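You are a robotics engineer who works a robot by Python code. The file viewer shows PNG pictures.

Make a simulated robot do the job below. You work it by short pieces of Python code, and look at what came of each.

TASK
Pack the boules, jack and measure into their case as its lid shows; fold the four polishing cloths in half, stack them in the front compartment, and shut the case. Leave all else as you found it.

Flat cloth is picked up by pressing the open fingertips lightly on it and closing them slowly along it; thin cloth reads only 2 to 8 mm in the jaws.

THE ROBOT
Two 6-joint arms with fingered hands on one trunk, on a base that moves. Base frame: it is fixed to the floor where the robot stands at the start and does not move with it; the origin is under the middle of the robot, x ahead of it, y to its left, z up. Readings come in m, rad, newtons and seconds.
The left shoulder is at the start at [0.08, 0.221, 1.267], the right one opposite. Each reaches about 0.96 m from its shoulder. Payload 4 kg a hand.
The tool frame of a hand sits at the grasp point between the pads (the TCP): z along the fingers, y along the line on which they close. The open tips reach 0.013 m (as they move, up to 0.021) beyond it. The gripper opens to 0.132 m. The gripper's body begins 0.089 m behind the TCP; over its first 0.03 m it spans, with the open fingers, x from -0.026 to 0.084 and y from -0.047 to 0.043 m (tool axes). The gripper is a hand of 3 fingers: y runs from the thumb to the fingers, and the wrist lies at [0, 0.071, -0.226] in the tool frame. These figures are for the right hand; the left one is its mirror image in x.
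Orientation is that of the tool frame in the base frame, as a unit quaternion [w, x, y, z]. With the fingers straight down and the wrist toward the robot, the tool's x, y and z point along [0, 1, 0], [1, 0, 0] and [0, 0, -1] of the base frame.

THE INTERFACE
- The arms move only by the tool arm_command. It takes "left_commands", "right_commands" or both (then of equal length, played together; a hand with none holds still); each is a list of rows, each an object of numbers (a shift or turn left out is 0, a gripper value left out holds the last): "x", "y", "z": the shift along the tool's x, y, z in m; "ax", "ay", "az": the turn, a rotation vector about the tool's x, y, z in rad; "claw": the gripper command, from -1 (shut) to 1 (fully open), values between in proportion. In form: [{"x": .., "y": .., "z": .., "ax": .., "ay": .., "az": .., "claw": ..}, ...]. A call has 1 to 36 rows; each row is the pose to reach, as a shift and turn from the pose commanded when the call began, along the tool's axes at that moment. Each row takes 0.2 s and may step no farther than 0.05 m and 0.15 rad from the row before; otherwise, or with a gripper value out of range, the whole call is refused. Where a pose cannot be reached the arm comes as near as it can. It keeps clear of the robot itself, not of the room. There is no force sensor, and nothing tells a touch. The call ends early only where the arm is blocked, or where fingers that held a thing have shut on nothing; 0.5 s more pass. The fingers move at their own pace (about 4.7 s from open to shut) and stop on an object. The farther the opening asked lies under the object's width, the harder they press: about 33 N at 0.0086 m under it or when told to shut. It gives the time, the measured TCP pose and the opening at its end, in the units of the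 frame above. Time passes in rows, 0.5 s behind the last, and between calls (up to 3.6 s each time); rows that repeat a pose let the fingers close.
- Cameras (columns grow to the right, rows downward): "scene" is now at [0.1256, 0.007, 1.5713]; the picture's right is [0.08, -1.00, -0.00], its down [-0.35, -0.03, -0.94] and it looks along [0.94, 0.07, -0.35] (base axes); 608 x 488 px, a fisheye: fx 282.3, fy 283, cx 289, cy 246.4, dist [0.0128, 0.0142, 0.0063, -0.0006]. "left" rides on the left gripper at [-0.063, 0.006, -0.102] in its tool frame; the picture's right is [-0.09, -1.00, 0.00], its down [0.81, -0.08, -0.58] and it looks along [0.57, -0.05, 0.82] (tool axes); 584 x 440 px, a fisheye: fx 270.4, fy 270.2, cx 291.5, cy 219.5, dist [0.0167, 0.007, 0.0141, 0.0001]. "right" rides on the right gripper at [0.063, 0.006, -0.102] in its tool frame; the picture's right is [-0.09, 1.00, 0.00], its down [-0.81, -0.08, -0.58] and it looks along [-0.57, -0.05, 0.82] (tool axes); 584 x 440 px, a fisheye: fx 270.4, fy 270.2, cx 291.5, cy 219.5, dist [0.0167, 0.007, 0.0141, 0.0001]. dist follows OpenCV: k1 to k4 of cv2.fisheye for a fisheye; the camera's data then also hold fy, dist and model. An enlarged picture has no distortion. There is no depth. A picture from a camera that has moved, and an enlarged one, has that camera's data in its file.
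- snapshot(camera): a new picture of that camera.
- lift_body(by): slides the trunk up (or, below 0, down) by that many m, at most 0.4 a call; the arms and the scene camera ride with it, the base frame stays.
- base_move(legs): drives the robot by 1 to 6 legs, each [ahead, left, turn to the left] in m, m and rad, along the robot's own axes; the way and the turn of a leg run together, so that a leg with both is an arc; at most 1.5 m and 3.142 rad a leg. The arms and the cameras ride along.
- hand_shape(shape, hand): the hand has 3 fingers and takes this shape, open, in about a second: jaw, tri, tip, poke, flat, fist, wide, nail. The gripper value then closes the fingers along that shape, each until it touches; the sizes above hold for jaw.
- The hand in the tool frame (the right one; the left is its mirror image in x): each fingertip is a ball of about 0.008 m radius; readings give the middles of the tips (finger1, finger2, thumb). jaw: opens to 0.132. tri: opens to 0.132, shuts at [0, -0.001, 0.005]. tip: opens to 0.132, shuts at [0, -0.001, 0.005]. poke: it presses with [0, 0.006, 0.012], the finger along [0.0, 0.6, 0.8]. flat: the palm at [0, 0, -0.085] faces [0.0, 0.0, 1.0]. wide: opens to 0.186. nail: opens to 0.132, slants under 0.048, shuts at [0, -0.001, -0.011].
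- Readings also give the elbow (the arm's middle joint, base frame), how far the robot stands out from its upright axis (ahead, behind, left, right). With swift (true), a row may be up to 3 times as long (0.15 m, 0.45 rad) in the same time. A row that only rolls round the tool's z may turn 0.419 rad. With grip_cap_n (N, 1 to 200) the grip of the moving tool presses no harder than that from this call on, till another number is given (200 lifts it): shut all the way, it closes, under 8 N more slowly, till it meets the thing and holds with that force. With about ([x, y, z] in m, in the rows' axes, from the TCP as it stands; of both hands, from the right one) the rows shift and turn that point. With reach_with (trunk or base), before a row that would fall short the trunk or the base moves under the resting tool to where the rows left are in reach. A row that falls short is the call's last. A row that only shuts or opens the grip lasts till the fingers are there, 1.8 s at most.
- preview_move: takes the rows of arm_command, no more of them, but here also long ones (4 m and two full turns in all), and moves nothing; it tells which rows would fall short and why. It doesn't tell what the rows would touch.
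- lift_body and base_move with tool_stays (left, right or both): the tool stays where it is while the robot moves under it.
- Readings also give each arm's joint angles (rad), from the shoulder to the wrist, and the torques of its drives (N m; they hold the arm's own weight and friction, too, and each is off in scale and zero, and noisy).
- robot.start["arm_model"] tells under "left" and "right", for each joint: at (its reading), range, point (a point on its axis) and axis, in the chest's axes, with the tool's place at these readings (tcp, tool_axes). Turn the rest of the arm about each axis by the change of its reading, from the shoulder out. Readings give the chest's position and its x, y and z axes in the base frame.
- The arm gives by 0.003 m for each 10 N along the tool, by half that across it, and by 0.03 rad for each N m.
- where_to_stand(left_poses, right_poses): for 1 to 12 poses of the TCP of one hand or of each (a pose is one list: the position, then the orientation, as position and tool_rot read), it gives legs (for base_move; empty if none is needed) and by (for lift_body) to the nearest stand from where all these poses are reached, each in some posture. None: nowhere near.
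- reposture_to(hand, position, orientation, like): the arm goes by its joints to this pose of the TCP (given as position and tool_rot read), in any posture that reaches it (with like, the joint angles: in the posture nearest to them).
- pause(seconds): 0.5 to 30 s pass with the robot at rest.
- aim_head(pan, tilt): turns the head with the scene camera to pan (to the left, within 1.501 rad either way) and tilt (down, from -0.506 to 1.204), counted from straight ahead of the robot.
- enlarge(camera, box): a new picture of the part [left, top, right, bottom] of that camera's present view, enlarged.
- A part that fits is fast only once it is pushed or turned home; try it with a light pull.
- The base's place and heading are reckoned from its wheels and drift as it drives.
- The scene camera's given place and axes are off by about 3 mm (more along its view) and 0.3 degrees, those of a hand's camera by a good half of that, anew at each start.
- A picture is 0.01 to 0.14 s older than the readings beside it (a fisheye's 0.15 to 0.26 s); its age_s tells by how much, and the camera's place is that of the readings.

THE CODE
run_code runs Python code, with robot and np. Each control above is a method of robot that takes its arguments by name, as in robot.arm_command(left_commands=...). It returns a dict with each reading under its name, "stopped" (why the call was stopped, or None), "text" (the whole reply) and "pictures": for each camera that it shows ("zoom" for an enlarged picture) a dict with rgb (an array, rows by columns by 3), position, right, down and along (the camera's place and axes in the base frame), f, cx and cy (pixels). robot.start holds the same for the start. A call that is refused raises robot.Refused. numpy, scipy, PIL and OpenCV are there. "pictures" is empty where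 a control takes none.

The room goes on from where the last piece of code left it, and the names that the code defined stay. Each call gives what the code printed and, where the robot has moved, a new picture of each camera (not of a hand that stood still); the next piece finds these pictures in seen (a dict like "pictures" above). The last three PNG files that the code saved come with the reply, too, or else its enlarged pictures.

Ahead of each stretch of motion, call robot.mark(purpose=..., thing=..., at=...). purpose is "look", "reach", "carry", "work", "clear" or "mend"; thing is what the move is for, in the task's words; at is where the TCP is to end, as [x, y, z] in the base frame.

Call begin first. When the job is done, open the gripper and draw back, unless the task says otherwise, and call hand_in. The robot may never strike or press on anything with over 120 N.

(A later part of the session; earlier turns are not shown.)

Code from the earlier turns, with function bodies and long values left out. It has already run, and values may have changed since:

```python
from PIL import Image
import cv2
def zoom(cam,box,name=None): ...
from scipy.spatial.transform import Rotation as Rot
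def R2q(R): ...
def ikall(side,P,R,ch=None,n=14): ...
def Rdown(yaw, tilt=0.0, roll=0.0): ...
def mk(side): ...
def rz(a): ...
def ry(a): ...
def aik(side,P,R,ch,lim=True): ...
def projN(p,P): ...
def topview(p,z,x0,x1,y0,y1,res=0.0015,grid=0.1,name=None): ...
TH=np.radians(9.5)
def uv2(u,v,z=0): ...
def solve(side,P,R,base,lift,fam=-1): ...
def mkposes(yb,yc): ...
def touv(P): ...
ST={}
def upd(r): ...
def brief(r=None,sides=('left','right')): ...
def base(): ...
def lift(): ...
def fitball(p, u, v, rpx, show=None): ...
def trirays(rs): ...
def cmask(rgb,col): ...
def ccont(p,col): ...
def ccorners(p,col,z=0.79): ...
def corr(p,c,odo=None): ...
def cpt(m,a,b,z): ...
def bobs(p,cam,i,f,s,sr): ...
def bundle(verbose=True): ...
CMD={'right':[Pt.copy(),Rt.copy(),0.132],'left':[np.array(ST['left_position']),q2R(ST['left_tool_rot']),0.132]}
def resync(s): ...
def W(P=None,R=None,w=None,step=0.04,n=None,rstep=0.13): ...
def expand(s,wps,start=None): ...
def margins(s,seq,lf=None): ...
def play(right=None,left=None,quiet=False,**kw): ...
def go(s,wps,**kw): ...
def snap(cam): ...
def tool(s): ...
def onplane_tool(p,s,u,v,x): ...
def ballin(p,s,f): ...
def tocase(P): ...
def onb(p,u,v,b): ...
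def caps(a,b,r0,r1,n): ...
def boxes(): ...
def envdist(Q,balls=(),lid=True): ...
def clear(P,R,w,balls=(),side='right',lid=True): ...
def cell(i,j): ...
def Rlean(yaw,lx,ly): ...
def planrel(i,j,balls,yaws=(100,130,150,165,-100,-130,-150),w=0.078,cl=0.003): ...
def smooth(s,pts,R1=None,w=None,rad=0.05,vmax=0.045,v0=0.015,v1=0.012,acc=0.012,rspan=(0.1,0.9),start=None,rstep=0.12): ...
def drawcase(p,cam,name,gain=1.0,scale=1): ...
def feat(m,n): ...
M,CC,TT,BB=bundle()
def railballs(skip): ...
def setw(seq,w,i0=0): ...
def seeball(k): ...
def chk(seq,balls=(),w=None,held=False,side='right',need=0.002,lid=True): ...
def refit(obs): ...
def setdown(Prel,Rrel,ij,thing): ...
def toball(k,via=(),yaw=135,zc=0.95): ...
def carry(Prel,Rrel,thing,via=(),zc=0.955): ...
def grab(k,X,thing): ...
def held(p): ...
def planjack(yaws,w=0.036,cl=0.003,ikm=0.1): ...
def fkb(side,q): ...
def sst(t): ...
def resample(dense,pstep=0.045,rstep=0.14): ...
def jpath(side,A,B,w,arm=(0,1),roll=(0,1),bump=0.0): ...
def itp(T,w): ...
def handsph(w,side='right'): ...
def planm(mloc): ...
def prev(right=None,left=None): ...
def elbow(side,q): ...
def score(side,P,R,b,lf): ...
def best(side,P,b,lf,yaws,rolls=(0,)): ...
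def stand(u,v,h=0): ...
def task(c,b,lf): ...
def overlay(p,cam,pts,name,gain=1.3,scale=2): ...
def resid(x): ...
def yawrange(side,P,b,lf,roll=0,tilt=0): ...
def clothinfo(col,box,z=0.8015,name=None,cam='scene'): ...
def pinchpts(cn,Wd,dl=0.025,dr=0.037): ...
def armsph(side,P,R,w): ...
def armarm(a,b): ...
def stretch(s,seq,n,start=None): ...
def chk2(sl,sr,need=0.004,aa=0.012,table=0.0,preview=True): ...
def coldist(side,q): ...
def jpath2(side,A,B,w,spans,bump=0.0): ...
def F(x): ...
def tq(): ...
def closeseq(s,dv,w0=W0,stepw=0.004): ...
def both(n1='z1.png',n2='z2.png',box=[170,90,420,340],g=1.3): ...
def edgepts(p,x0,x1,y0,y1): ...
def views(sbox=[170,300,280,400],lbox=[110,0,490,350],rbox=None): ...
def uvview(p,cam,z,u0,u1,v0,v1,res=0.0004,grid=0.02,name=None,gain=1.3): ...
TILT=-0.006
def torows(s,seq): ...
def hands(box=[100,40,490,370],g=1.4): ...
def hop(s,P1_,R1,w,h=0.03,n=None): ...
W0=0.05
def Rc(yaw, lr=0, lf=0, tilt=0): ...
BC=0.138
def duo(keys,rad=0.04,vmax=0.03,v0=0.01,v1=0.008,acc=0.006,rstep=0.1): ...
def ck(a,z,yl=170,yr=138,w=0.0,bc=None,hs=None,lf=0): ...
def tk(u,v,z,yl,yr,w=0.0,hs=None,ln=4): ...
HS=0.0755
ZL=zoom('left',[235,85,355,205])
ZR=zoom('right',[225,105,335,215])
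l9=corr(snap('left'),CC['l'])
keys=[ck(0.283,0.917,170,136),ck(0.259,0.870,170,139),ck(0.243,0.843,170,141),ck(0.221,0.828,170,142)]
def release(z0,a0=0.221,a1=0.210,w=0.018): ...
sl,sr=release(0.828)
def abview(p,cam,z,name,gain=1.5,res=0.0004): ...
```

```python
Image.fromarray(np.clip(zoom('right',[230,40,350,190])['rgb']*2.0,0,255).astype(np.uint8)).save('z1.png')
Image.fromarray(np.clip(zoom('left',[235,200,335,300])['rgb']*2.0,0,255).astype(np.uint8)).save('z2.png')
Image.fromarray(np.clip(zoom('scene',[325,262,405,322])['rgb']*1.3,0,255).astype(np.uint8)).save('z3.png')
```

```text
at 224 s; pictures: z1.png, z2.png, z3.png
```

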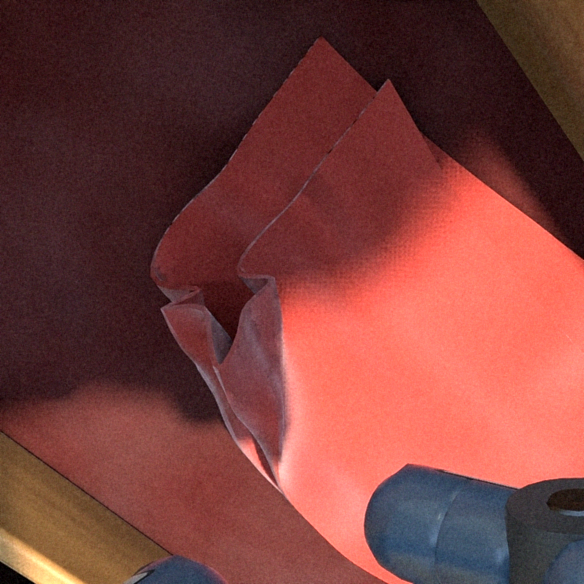

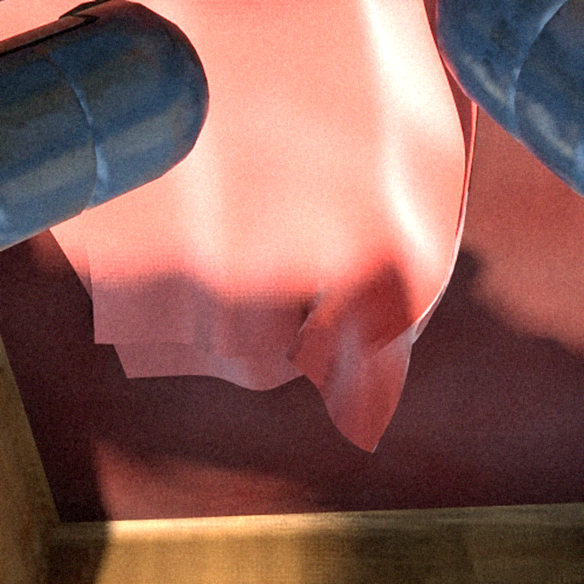

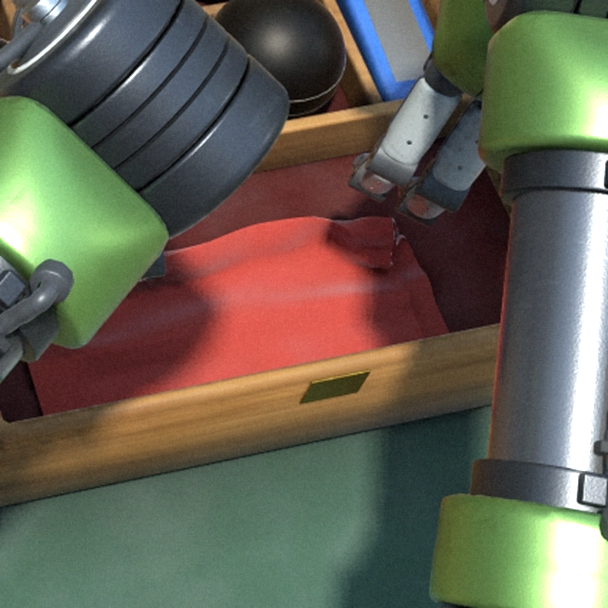

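```python
cn,Wd=clothinfo('orange',[180,245,260,325],name='z1.png'); pl,pr,ang=pinchpts(cn,Wd,0.023,0.025); print(pl,pr,np.degrees(ang))
def tocloth(pl,pr,yl,yr,zh=0.842,via=None):
    RL=Rdown(TH+np.radians(yl),TILT); RR=Rdown(TH+np.radians(yr),TILT); c=(pl+pr)/2
    keys=[ck(0.228,0.935,170,136,W0)]+(via or [tk(0.5*c[0]+0.25,-0.30,0.935,178,153,W0,ln=6)])+[(uv2(pl[0]-0.005,pl[1]-0.015,0.915),uv2(pr[0]-0.005,pr[1]-0.015,0.915),RL,RR,W0),(uv2(*pl,zh),uv2(*pr,zh),RL,RR,W0)]
    return duo(keys,vmax=0.045,v0=0.012,v1=0.012,acc=0.01,rad=0.05),RL,RR
(sl,sr),RL,RR=tocloth(pl,pr,185,178); print(margins('left',sl).round(2),margins('right',sr).round(2)); chk2(sl,sr,need=0.01)
robot.mark(purpose="reach", thing="orange polishing cloth", at=uv2(*pr,0.812).tolist())
r=play(left=sl,right=sr)
uvview(snap('left'),'l',0.8015,0.52,0.78,-0.19,0.07,name='z1.png'); uvview(snap('right'),'r',0.8015,0.52,0.78,-0.19,0.07,name='z2.png')
abview(zoom('scene',[305,255,420,330]),'s',0.811,'z3.png',1.2)
```

```text
orange {'FL': [0.7511, 0.0323], 'FR': [0.7459, -0.1635], 'NR': [0.5494, -0.1583], 'NL': [0.5543, 0.0375]}
s 0.075 mid offset 0.0014
s -0.0789 mid offset 0.0014
[0.6528 0.0119] [ 0.6488 -0.1419] -1.4858501133813904
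[0.74 0.7  0.65 0.59 0.53 0.47 0.4  0.33 0.26 0.19 0.13 0.07 0.04 0.03 0.03] [0.21 0.24 0.29 0.33 0.37 0.41 0.44 0.44 0.44 0.44 0.43 0.42 0.48 0.52 0.56]
rows 15  min clearance 0.0324 (row 1.5)  ik margin 0.03
rows 15  min clearance 0.0328 (row 6.0)  ik margin 0.21
arm-arm 0.035 (row 12) lowest 0.8292
right t 228.6 pos [0.6636, -0.0325, 0.8426] err mm [0.3 0.4 0.6] ang [-0.001  0.001 -0.004] w 0.0503 q [-0.632, 0.543, 0.0, 0.948, -0.417, -0.911, -2.459] chest z 1.4367
left t 228.6 pos [0.6405, 0.1196, 0.8426] err mm [-1.4  0.1  0.6] ang [-0.002 -0.001 -0.001] w 0.0494 q [0.082, 0.154, 0.0, 1.524, -0.112, -0.991, -2.969] chest z 1.4367
at 229 s; pictures: scene, right, left, z1.png, z2.png, z3.png
```

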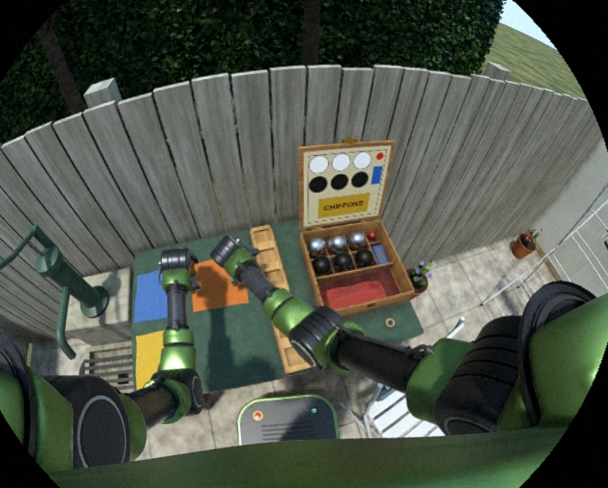

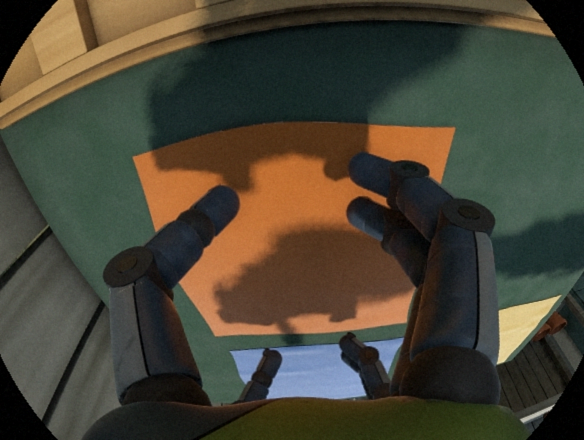

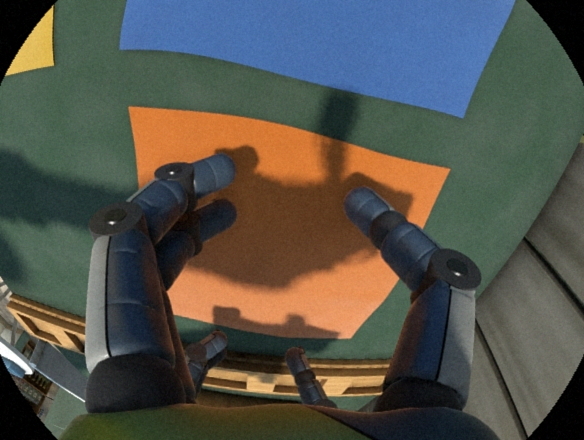

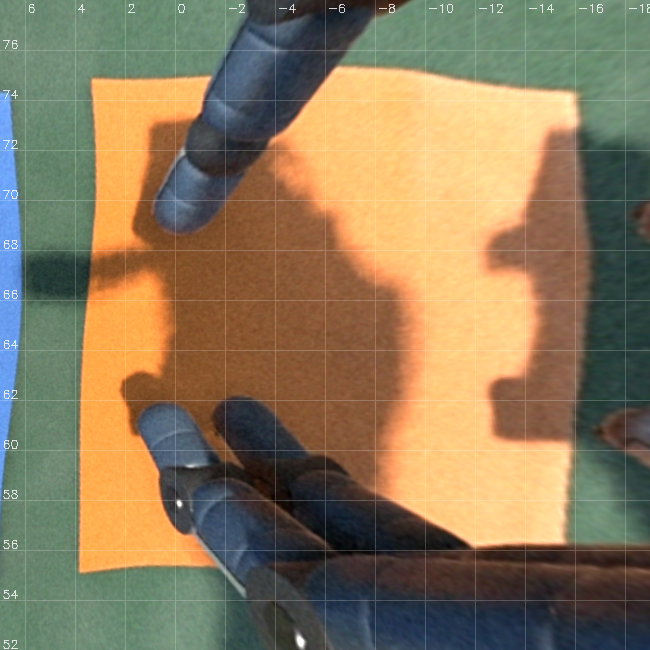

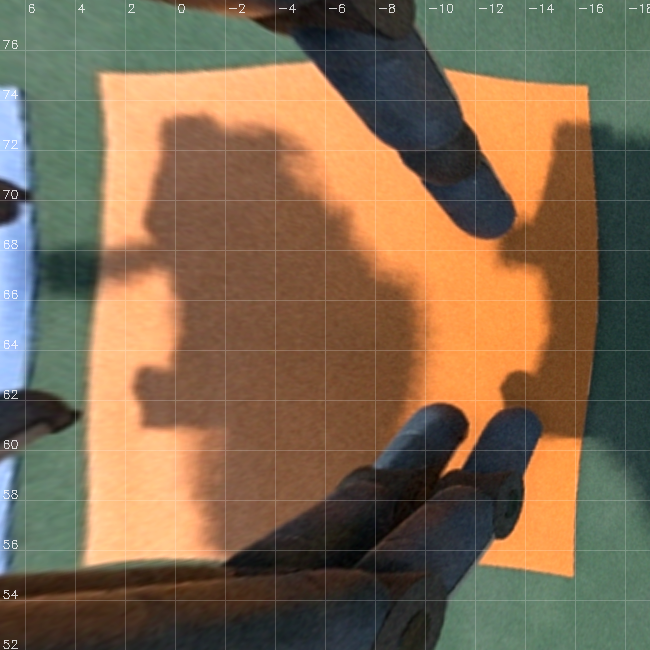

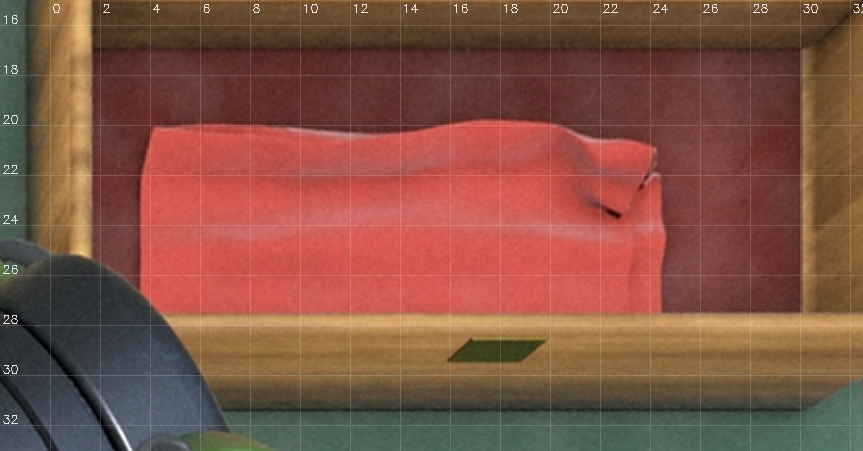

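```python
def press_half(PL0,PR0,thing):
    sl=smooth('left',[PL0],RL,vmax=0.012,v0=0.01,v1=0.002,acc=0.003); sr=smooth('right',[PR0],RR,vmax=0.012,v0=0.01,v1=0.002,acc=0.003)
    r=play(left=sl,right=sr,grip_cap_n=10); tq()
    robot.mark(purpose="work", thing=thing, at=PR0.tolist())
    r=play(left=[(PL0,RL,w) for w in(0.042,0.034,0.026)],right=[(PR0,RR,w) for w in(0.042,0.034,0.026)]); tq(); hands([150,80,440,370],1.1)
PL0=uv2(0.652,0.012,0.8118); PR0=uv2(0.648,-0.142,0.8118)
press_half(PL0,PR0,"orange polishing cloth")
```

```text
right t 229.9 pos [0.663, -0.033, 0.8151] err mm [0.5 0.1 3.3] ang [ 0.     0.002 -0.004] w 0.0507 q [-0.632, 0.572, 0.0, 0.815, -0.457, -0.815, -2.4] chest z 1.4369
left t 229.9 pos [0.6399, 0.1193, 0.815] err mm [-1.2 -0.1  3.2] ang [ 0.    -0.001 -0.001] w 0.0497 q [0.08, 0.157, 0.0, 1.435, -0.12, -0.906, -2.957] chest z 1.4369
torques L [-0.25, 10.57, 0.21, 6.11, 0.08, 0.33, 0.15] R [1.42, 16.84, 1.31, 5.78, 0.37, 0.16, 0.33]
tips L [[-0.0118, 0.0328, 0.0051], [0.0124, 0.0329, 0.0048], [0.0004, -0.0337, 0.0044]] R [[0.0123, 0.0328, 0.0049], [-0.0117, 0.033, 0.0049], [-0.0001, -0.0348, 0.0036]]
right t 231.8 pos [0.6627, -0.0326, 0.8154] err mm [0.2 0.5 3.6] ang [-0.004  0.004 -0.004] w 0.0271 q [-0.632, 0.576, 0.0, 0.81, -0.454, -0.819, -2.402] chest z 1.4368
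left t 231.8 pos [0.6395, 0.1189, 0.8137] err mm [-1.6 -0.5  1.9] ang [-0.001 -0.002 -0.001] w 0.0206 q [0.08, 0.159, 0.0, 1.431, -0.12, -0.906, -2.955] chest z 1.4368
torques L [0.27, 11.0, 0.23, 6.33, -0.12, 0.41, 0.01] R [2.84, 17.0, 1.3, 5.92, 0.09, 0.24, 0.12]
tips L [[-0.0125, 0.0157, 0.0046], [0.0123, 0.0152, 0.0043], [0.0002, -0.0164, 0.0009]] R [[0.0117, 0.0223, 0.0055], [-0.0122, 0.0211, 0.0056], [-0.0008, -0.0219, 0.0037]]
at 232 s; pictures: scene, right, left, z1.png, z2.png
```

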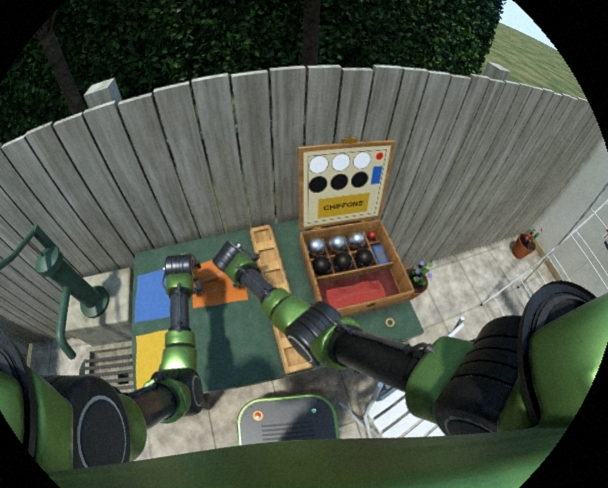

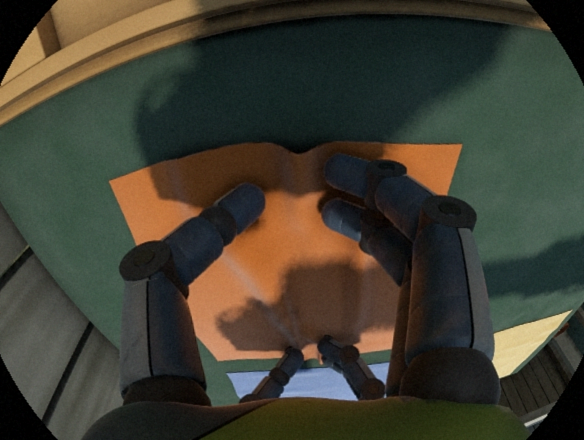

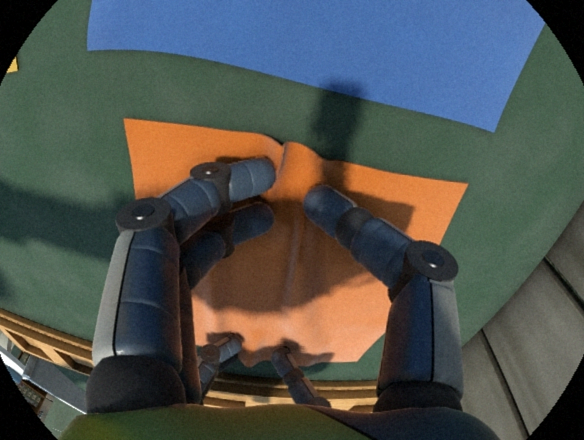

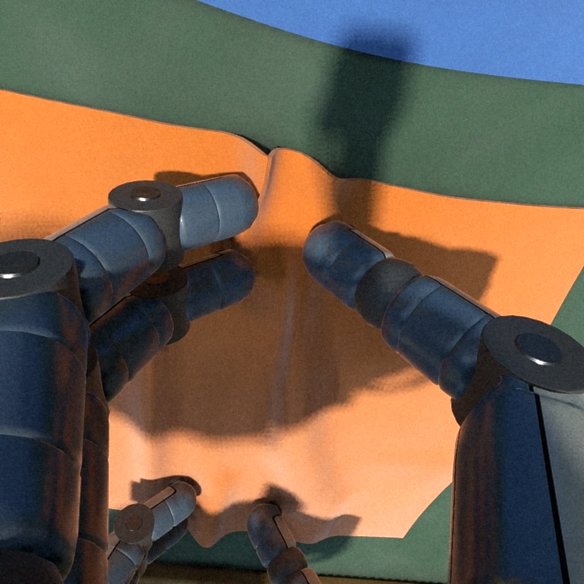

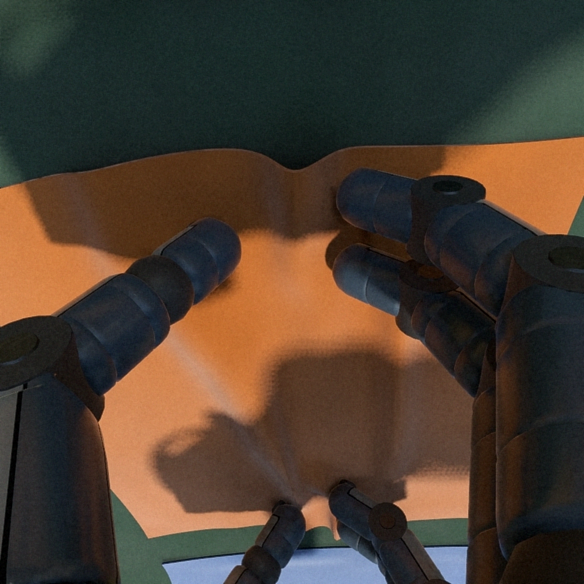

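```python
uvview(snap('left'),'l',0.8015,0.52,0.78,-0.19,0.07,name='z1.png',gain=1.0); uvview(snap('right'),'r',0.8015,0.52,0.78,-0.19,0.07,name='z2.png',gain=1.2)
Image.fromarray(np.clip(zoom('left',[190,310,340,400])['rgb']*1.0,0,255).astype(np.uint8)).save('z3.png')
```

```text
at 232 s; pictures: z1.png, z2.png, z3.png
```

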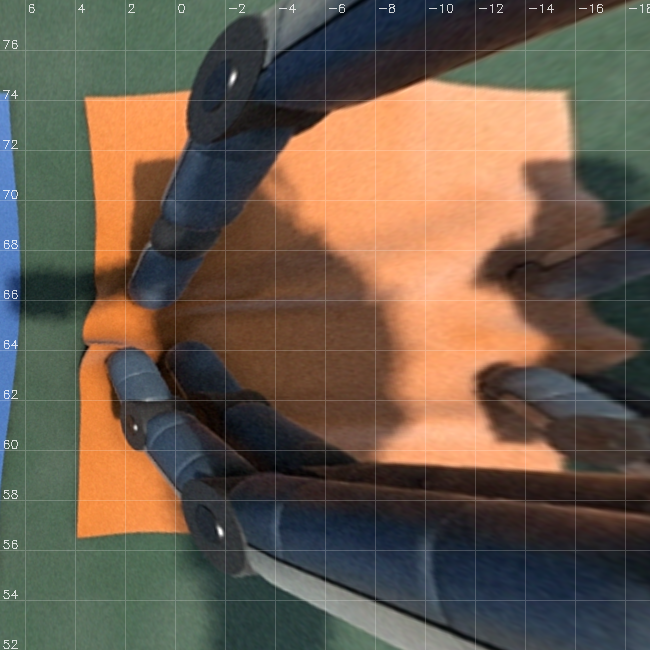

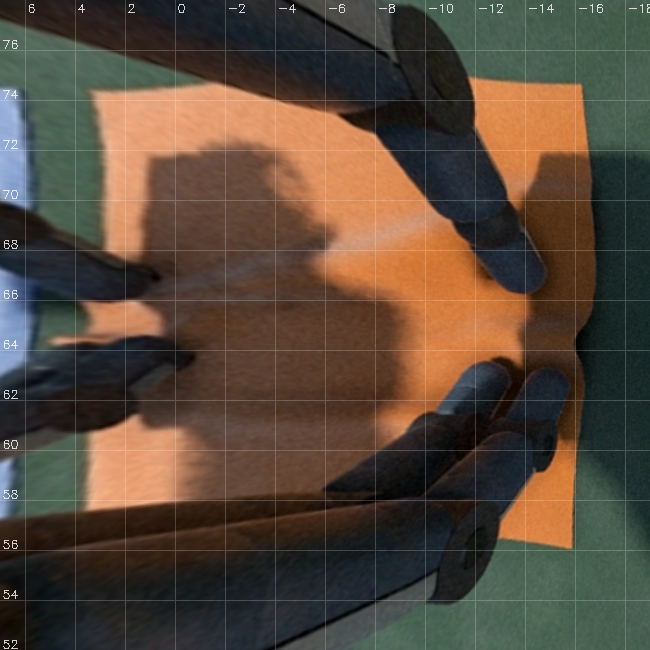

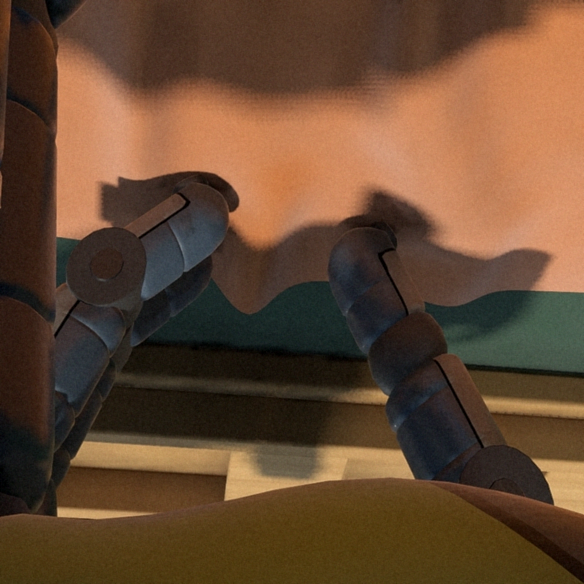

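```python
dT=Rot.from_rotvec([-0.016,0,0]).as_matrix(); RL=RL@dT; RR=RR@dT
r=play(left=[(PL0-[0,0,0.0005],RL,w) for w in(0.018,0.012,0.0,0.0,0.0,0.0)],right=[(PR0-[0,0,0.0005],RR,w) for w in(0.02,0.013,0.0,0.0,0.0,0.0)]); tq(); hands([190,110,400,380],1.1)
uvview(snap('right'),'r',0.8015,0.52,0.78,-0.19,0.07,name='z3.png',gain=1.2)
```

```text
right t 235.0 pos [0.6652, -0.0322, 0.816] err mm [2.7 0.9 4.7] ang [ 0.009  0.001 -0.004] w 0.0 q [-0.628, 0.583, 0.0, 0.801, -0.449, -0.817, -2.405] chest z 1.4367
left t 235.0 pos [0.6398, 0.1188, 0.8137] err mm [-1.3 -0.6  2.4] ang [-0.001  0.003 -0.001] w 0.0036 q [0.082, 0.168, 0.0, 1.424, -0.112, -0.922, -2.96] chest z 1.4367
torques L [0.27, 10.59, 0.14, 6.46, -0.16, 0.44, 0.0] R [0.76, 13.39, 1.16, 4.09, 0.63, -0.74, 0.15]
tips L [[-0.0123, 0.0042, 0.0029], [0.0124, 0.0059, 0.0036], [0.0004, -0.004, 0.002]] R [[0.0114, 0.0061, 0.0047], [-0.0118, 0.0042, 0.0057], [0.0, -0.0068, 0.0044]]
at 235 s; pictures: scene, right, left, z1.png, z2.png, z3.png
```

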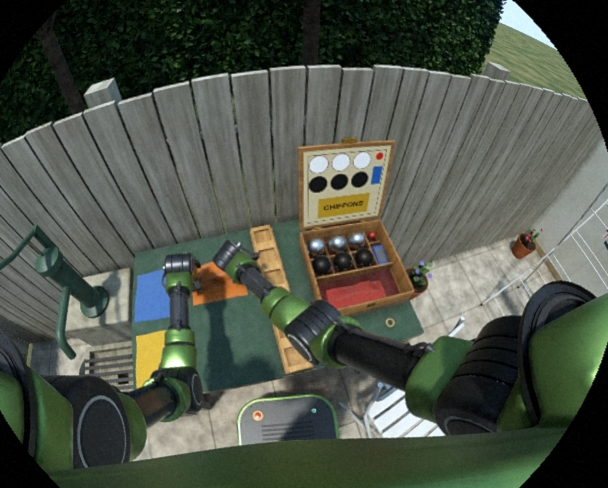

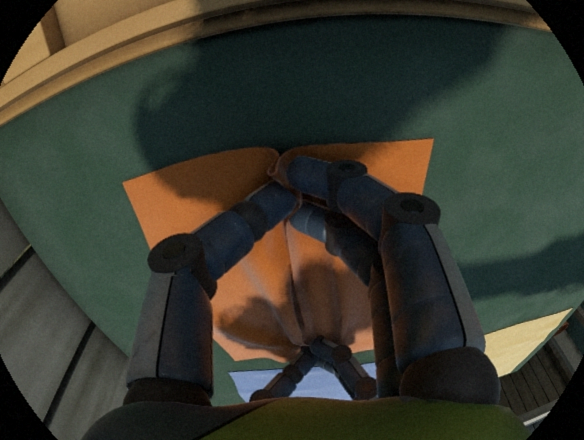

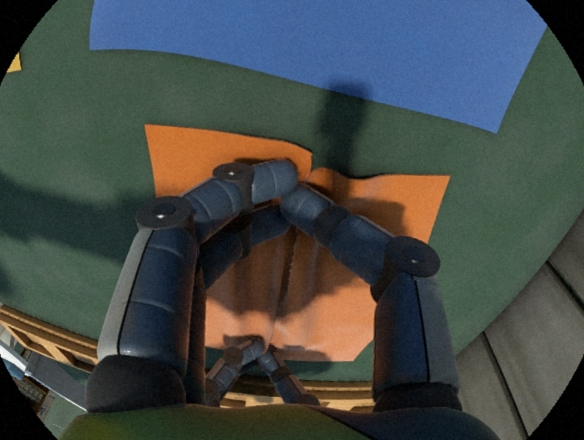

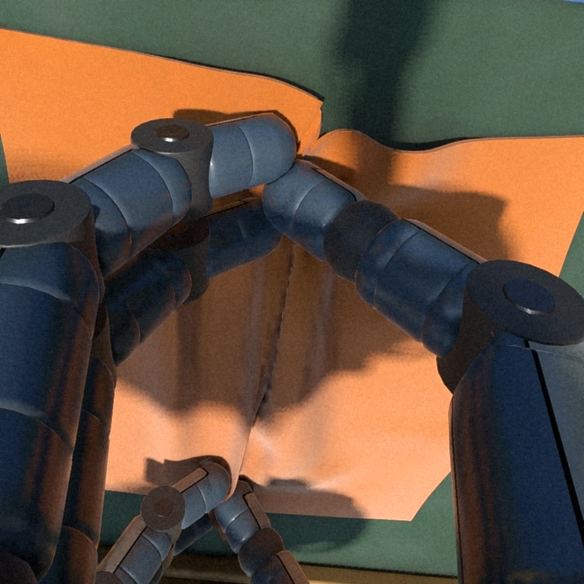

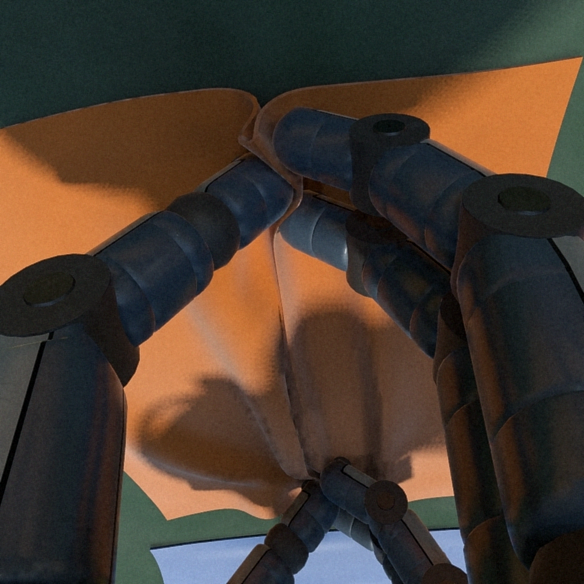

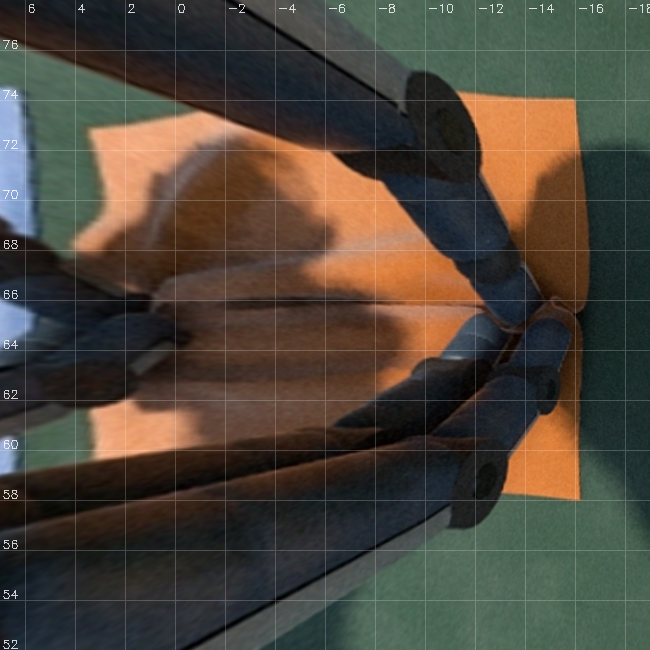

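```python
import inspect
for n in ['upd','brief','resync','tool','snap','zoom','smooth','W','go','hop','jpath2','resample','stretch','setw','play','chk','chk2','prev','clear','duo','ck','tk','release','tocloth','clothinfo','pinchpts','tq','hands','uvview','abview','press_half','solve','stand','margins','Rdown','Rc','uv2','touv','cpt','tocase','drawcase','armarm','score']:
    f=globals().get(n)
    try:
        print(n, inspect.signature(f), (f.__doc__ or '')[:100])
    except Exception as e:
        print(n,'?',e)
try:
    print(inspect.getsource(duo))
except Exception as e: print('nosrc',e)
print(CMD)
print(BC,HS,W0,TILT)
print(ST.keys())
```

```text
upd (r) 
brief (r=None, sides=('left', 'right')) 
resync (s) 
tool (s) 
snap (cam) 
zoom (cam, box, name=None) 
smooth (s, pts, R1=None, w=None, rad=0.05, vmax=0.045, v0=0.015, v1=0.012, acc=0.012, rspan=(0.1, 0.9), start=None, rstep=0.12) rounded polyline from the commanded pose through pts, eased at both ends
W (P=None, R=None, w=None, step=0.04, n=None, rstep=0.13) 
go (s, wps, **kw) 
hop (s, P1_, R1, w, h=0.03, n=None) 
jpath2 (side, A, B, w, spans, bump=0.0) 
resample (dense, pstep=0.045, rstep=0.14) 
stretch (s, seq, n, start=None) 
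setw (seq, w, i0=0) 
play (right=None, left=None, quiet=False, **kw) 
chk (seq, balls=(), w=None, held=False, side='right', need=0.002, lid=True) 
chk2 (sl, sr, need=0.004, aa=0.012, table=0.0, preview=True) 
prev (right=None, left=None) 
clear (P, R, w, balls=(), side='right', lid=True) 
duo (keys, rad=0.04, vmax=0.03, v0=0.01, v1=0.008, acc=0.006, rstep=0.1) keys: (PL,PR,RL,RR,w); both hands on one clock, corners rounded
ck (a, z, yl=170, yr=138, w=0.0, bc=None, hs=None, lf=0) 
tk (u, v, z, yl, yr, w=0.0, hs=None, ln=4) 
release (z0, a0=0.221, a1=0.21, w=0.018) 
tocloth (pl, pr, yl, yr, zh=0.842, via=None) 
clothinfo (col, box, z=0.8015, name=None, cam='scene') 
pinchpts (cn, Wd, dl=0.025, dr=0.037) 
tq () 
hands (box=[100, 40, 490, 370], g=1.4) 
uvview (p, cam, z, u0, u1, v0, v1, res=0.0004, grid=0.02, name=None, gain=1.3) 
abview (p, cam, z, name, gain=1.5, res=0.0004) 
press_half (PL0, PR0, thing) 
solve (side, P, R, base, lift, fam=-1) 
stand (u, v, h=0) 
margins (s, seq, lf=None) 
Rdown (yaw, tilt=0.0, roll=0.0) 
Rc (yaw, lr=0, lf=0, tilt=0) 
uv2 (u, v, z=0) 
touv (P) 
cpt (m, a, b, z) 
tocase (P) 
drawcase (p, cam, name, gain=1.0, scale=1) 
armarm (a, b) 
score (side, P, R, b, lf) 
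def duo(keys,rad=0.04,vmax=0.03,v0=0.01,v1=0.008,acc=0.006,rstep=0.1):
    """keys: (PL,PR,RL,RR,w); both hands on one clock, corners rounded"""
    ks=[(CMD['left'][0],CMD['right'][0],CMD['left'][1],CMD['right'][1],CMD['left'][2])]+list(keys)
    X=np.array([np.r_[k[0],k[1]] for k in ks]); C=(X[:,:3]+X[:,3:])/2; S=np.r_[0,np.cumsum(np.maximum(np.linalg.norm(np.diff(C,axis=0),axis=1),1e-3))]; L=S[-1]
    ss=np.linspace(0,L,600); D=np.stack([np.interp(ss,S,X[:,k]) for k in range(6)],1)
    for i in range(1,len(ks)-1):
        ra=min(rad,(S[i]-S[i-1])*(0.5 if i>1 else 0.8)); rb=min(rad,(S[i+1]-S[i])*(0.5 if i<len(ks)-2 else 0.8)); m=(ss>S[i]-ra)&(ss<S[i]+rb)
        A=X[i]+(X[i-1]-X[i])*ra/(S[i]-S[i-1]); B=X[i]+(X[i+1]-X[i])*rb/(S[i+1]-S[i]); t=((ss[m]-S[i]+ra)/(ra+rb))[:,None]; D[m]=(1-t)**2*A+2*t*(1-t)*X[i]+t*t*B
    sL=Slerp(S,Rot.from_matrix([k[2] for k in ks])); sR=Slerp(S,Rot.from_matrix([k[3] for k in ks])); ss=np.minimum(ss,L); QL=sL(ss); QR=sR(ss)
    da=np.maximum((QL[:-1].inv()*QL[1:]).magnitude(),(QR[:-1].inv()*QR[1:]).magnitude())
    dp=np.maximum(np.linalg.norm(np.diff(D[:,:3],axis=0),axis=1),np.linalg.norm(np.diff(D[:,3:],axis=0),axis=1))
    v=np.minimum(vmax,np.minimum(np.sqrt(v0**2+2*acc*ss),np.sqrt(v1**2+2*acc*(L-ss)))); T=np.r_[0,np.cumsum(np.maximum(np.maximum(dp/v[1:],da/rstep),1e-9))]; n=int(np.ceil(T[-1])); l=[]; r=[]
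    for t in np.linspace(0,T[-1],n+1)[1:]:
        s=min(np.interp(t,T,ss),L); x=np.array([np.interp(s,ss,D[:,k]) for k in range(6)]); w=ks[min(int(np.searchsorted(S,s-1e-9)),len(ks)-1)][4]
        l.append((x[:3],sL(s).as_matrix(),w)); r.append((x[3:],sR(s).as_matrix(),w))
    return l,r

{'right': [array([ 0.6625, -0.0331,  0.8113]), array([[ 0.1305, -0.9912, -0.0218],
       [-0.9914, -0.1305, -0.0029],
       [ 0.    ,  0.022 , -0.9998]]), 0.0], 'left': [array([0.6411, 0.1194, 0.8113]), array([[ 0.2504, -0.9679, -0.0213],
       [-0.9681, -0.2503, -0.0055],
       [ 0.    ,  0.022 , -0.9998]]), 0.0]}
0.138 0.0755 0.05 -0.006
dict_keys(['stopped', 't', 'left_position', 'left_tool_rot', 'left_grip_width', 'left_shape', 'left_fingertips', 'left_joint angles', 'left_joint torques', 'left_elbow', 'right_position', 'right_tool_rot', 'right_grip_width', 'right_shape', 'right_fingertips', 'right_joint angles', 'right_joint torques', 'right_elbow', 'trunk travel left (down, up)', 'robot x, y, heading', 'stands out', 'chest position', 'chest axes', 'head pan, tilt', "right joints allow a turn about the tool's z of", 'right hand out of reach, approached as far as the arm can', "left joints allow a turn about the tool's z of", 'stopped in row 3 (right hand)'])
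at 235 s; pictures: none, as the robot has not moved
```

```python
PL1=CMD['left'][0]+[0,0,0.035]; PR1=CMD['right'][0]+[0,0,0.035]
robot.mark(purpose="carry", thing="orange polishing cloth", at=PR1.tolist())
sl=smooth('left',[PL1],vmax=0.012,v0=0.004,v1=0.008,acc=0.003); sr=smooth('right',[PR1],vmax=0.012,v0=0.004,v1=0.008,acc=0.003)
r=play(left=sl,right=sr); tq(); hands()
Image.fromarray(zoom('scene',[150,90,400,300])['rgb']).save('z3.png')
```

```text
right t 236.6 pos [0.6623, -0.033, 0.8475] err mm [-0.2  0.1  1.2] ang [ 0.002  0.002 -0.004] w 0.0 q [-0.63, 0.543, 0.0, 0.965, -0.401, -0.935, -2.475] chest z 1.4367
left t 236.6 pos [0.6401, 0.1192, 0.8476] err mm [-1.  -0.2  1.3] ang [-0.001  0.003 -0.001] w 0.0 q [0.082, 0.162, 0.0, 1.529, -0.105, -1.021, -2.974] chest z 1.4367
STOPPED stopped in row 5 (left hand): the held thing left the tool; the commanded pose is now the measured one t: 236.6
left_position: [0.6401, 0.1192, 0.8476]
left_tool_rot: [0.01, 0.791, -0.612, -0.006]
left_grip_width: 0.0
left_shape: jaw
left_fingertips: [[-0.0125, 0.0045, 0.0048], [0.0115, 0.0038, 0.0049], [-0.0007, -0.0056, 0.0023]]
left_joint angles: [0.082, 0.162, 0.0, 1.529, -0.105, -1.021, -2.974]
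left_joint torques: [0.0, 12.19, 0.23, 7.6, -0.07, 0.4, 0.01]
left_elbow: [0.232, 0.064, 1.073]
right_position: [0.6623, -0.033, 0.8475]
right_tool_rot: [0.008, 0.753, -0.658, -0.006]
right_grip_width: 0.0
right_shape: jaw
right_fingertips: [[0.0114, 0.0061, 0.0047], [-0.0118, 0.0042, 0.0057], [0.0,
Traceback (most recent call last):
  File "code109", line 4, in <module>
    r=play(left=sl,right=sr); tq(); hands()
  File "code21", line 34, in play
    print('STOPPED',r['stopped'],r['text'][:600]); raise RuntimeError('stopped')
                                                   ^^^^^^^^^^^^^^^^^^^^^^^^^^^^^
RuntimeError: stopped
at 237 s; pictures: scene, right, left
```

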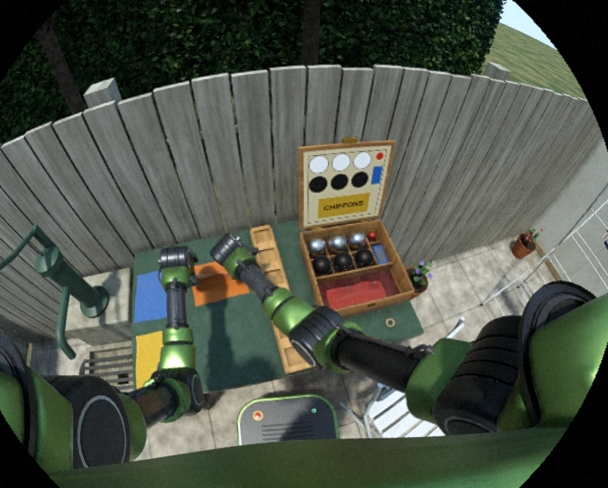

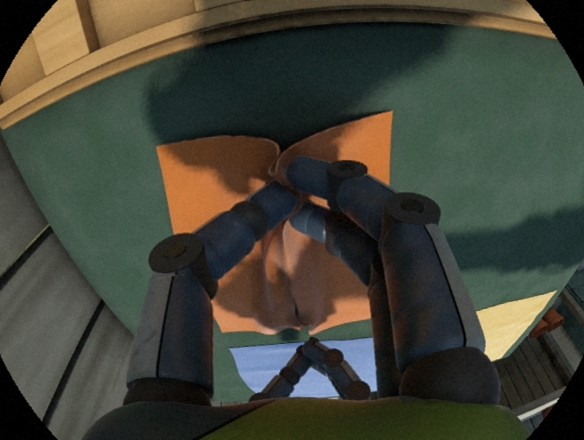

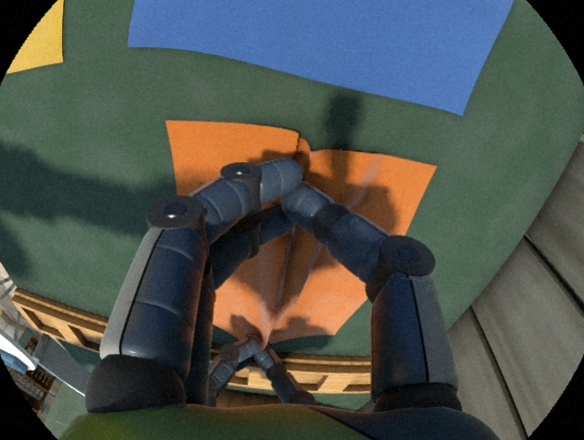

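```python
resync('left'); resync('right')
pl_=zoom('left',[130,80,470,370]); Image.fromarray(np.clip(pl_['rgb']*1.3,0,255).astype(np.uint8)).save('z1.png')
uvview(pl_,'l',0.803,0.54,0.76,-0.18,0.08,res=0.0003,name='z2.png')
pr_=zoom('right',[130,80,470,370]); Image.fromarray(np.clip(pr_['rgb']*1.3,0,255).astype(np.uint8)).save('z3.png')
print(touv(CMD['left'][0]),touv(CMD['right'][0])); tq()
```

```text
[0.651  0.0119 0.8476] [ 0.6478 -0.1419  0.8475]
torques L [0.0, 12.19, 0.23, 7.6, -0.07, 0.4, 0.01] R [1.99, 19.4, 1.71, 8.04, 0.13, -0.02, 0.07]
tips L [[-0.0125, 0.0045, 0.0048], [0.0115, 0.0038, 0.0049], [-0.0007, -0.0056, 0.0023]] R [[0.0114, 0.0061, 0.0047], [-0.0118, 0.0042, 0.0057], [0.0, -0.0068, 0.0044]]
at 237 s; pictures: z1.png, z2.png, z3.png
```

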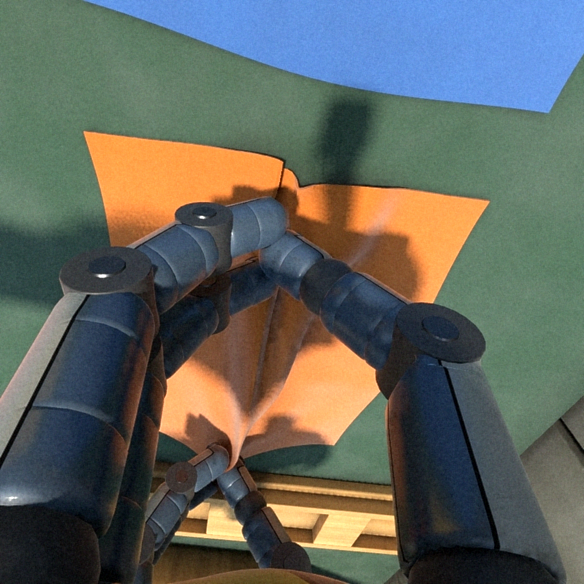

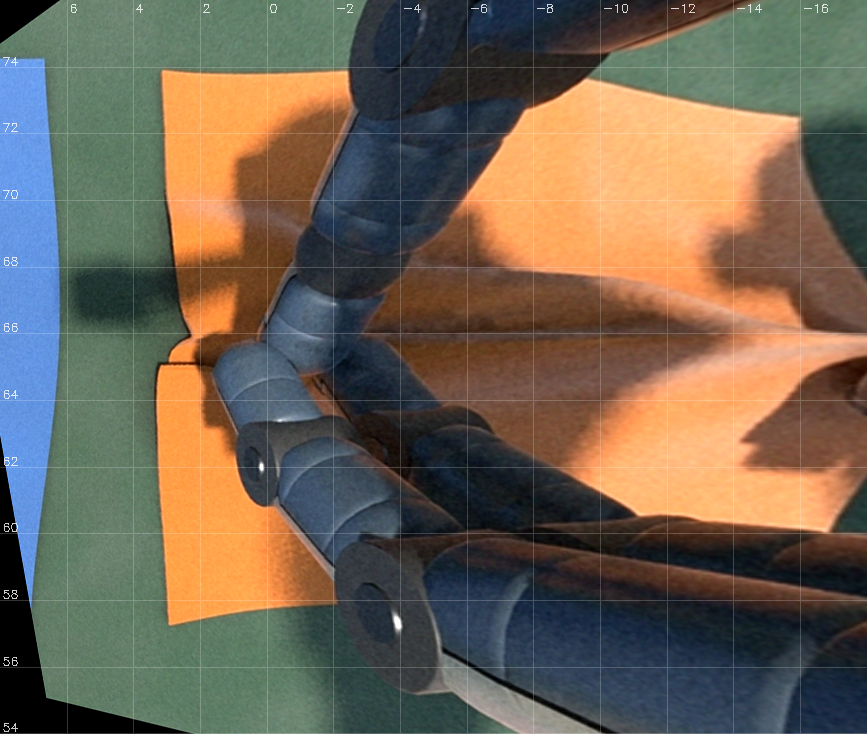

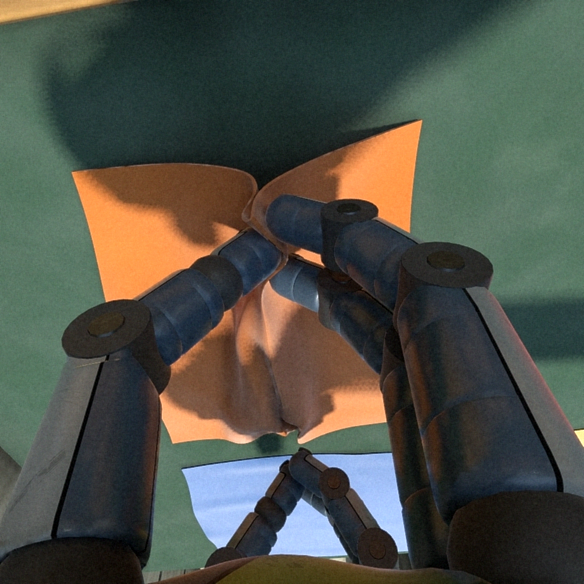

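```python
a=zoom('left',[255,105,355,205]); Image.fromarray(np.clip(a['rgb']*1.1,0,255).astype(np.uint8)).save('z1.png')
b=zoom('right',[225,225,365,365]); Image.fromarray(np.clip(b['rgb']*1.7,0,255).astype(np.uint8)).save('z2.png')
c=zoom('scene',[170,235,270,335]); Image.fromarray(np.clip(c['rgb']*1.3,0,255).astype(np.uint8)).save('z3.png')
```

```text
at 237 s; pictures: z1.png, z2.png, z3.png
```

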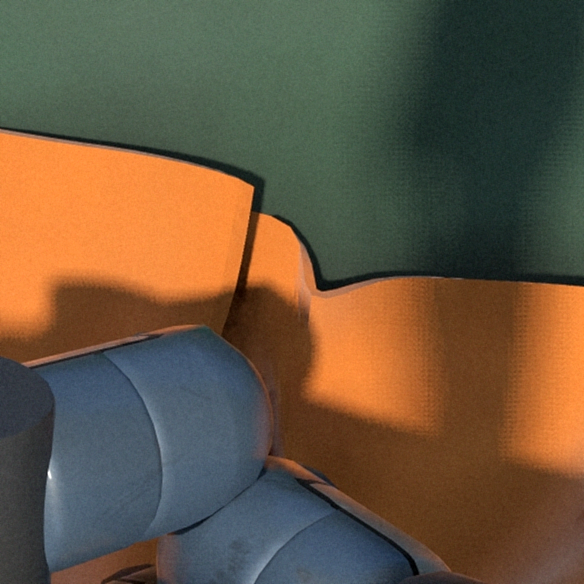

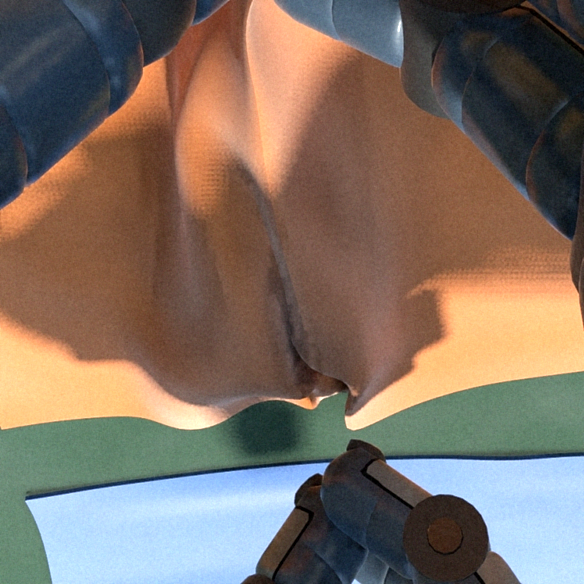

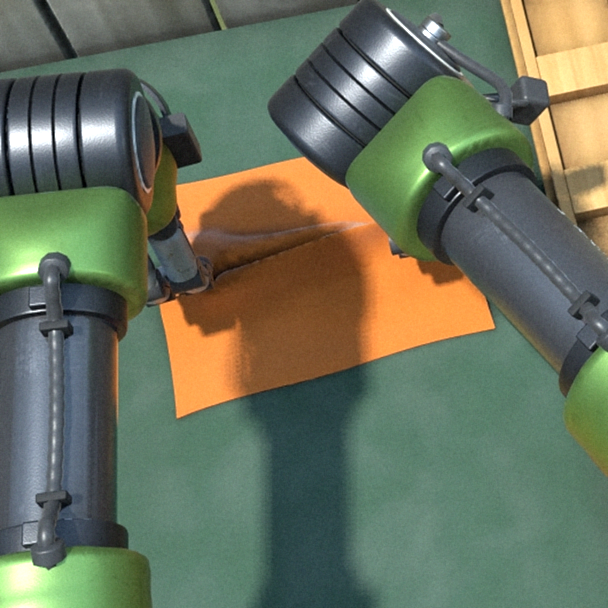

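```python
RL=Rdown(TH+np.radians(185),-0.014)
PL0=uv2(0.655,0.008,0.8118)
robot.mark(purpose="mend", thing="orange polishing cloth", at=PL0.tolist())
P0=CMD['left'][0].copy()
sl=[(P0,CMD['left'][1],0.036)]+smooth('left',[uv2(0.655,0.008,0.835),PL0],RL,w=0.036,vmax=0.012,v0=0.006,v1=0.002,acc=0.003,rad=0.01)
print(len(sl)); assert prev(left=sl)
r=play(left=sl,grip_cap_n=10); tq()
r=play(left=[(PL0,RL,w) for w in(0.029,0.022,0.015)]); tq()
a=zoom('left',[170,70,430,330]); Image.fromarray(np.clip(a['rgb']*1.2,0,255).astype(np.uint8)).save('z1.png')
b=zoom('right',[215,225,375,385]); Image.fromarray(np.clip(b['rgb']*1.6,0,255).astype(np.uint8)).save('z2.png')
```

```text
6
left t 239.1 pos [0.6454, 0.1161, 0.815] err mm [0.7 0.1 3.2] ang [ 0.002 -0.003 -0.001] w 0.0356 q [0.072, 0.175, 0.0, 1.415, -0.129, -0.911, -2.944] chest z 1.4368
torques L [-0.51, 9.84, 0.13, 5.45, 0.1, 0.25, 0.14] R [1.81, 19.25, 1.42, 7.82, 0.03, 0.21, 0.11]
tips L [[-0.0118, 0.0261, 0.0045], [0.0129, 0.0264, 0.0053], [0.0007, -0.0261, 0.0037]] R [[0.0114, 0.0061, 0.0047], [-0.0118, 0.0042, 0.0057], [0.0, -0.0068, 0.0044]]
left t 240.8 pos [0.6444, 0.1159, 0.8125] err mm [-0.3 -0.1  0.7] ang [-0.002 -0.005 -0.001] w 0.0139 q [0.072, 0.175, 0.0, 1.41, -0.129, -0.911, -2.944] chest z 1.4367
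torques L [0.13, 11.7, 0.17, 6.66, -0.23, 0.75, 0.06] R [1.94, 18.76, 1.58, 7.74, 0.05, 0.11, 0.13]
tips L [[-0.0123, 0.0121, 0.003], [0.0119, 0.0103, 0.003], [0.0006, -0.0074, 0.0015]] R [[0.0114, 0.0061, 0.0047], [-0.0118, 0.0042, 0.0057], [0.0, -0.0068, 0.0044]]
at 241 s; pictures: scene, left, z1.png, z2.png
```

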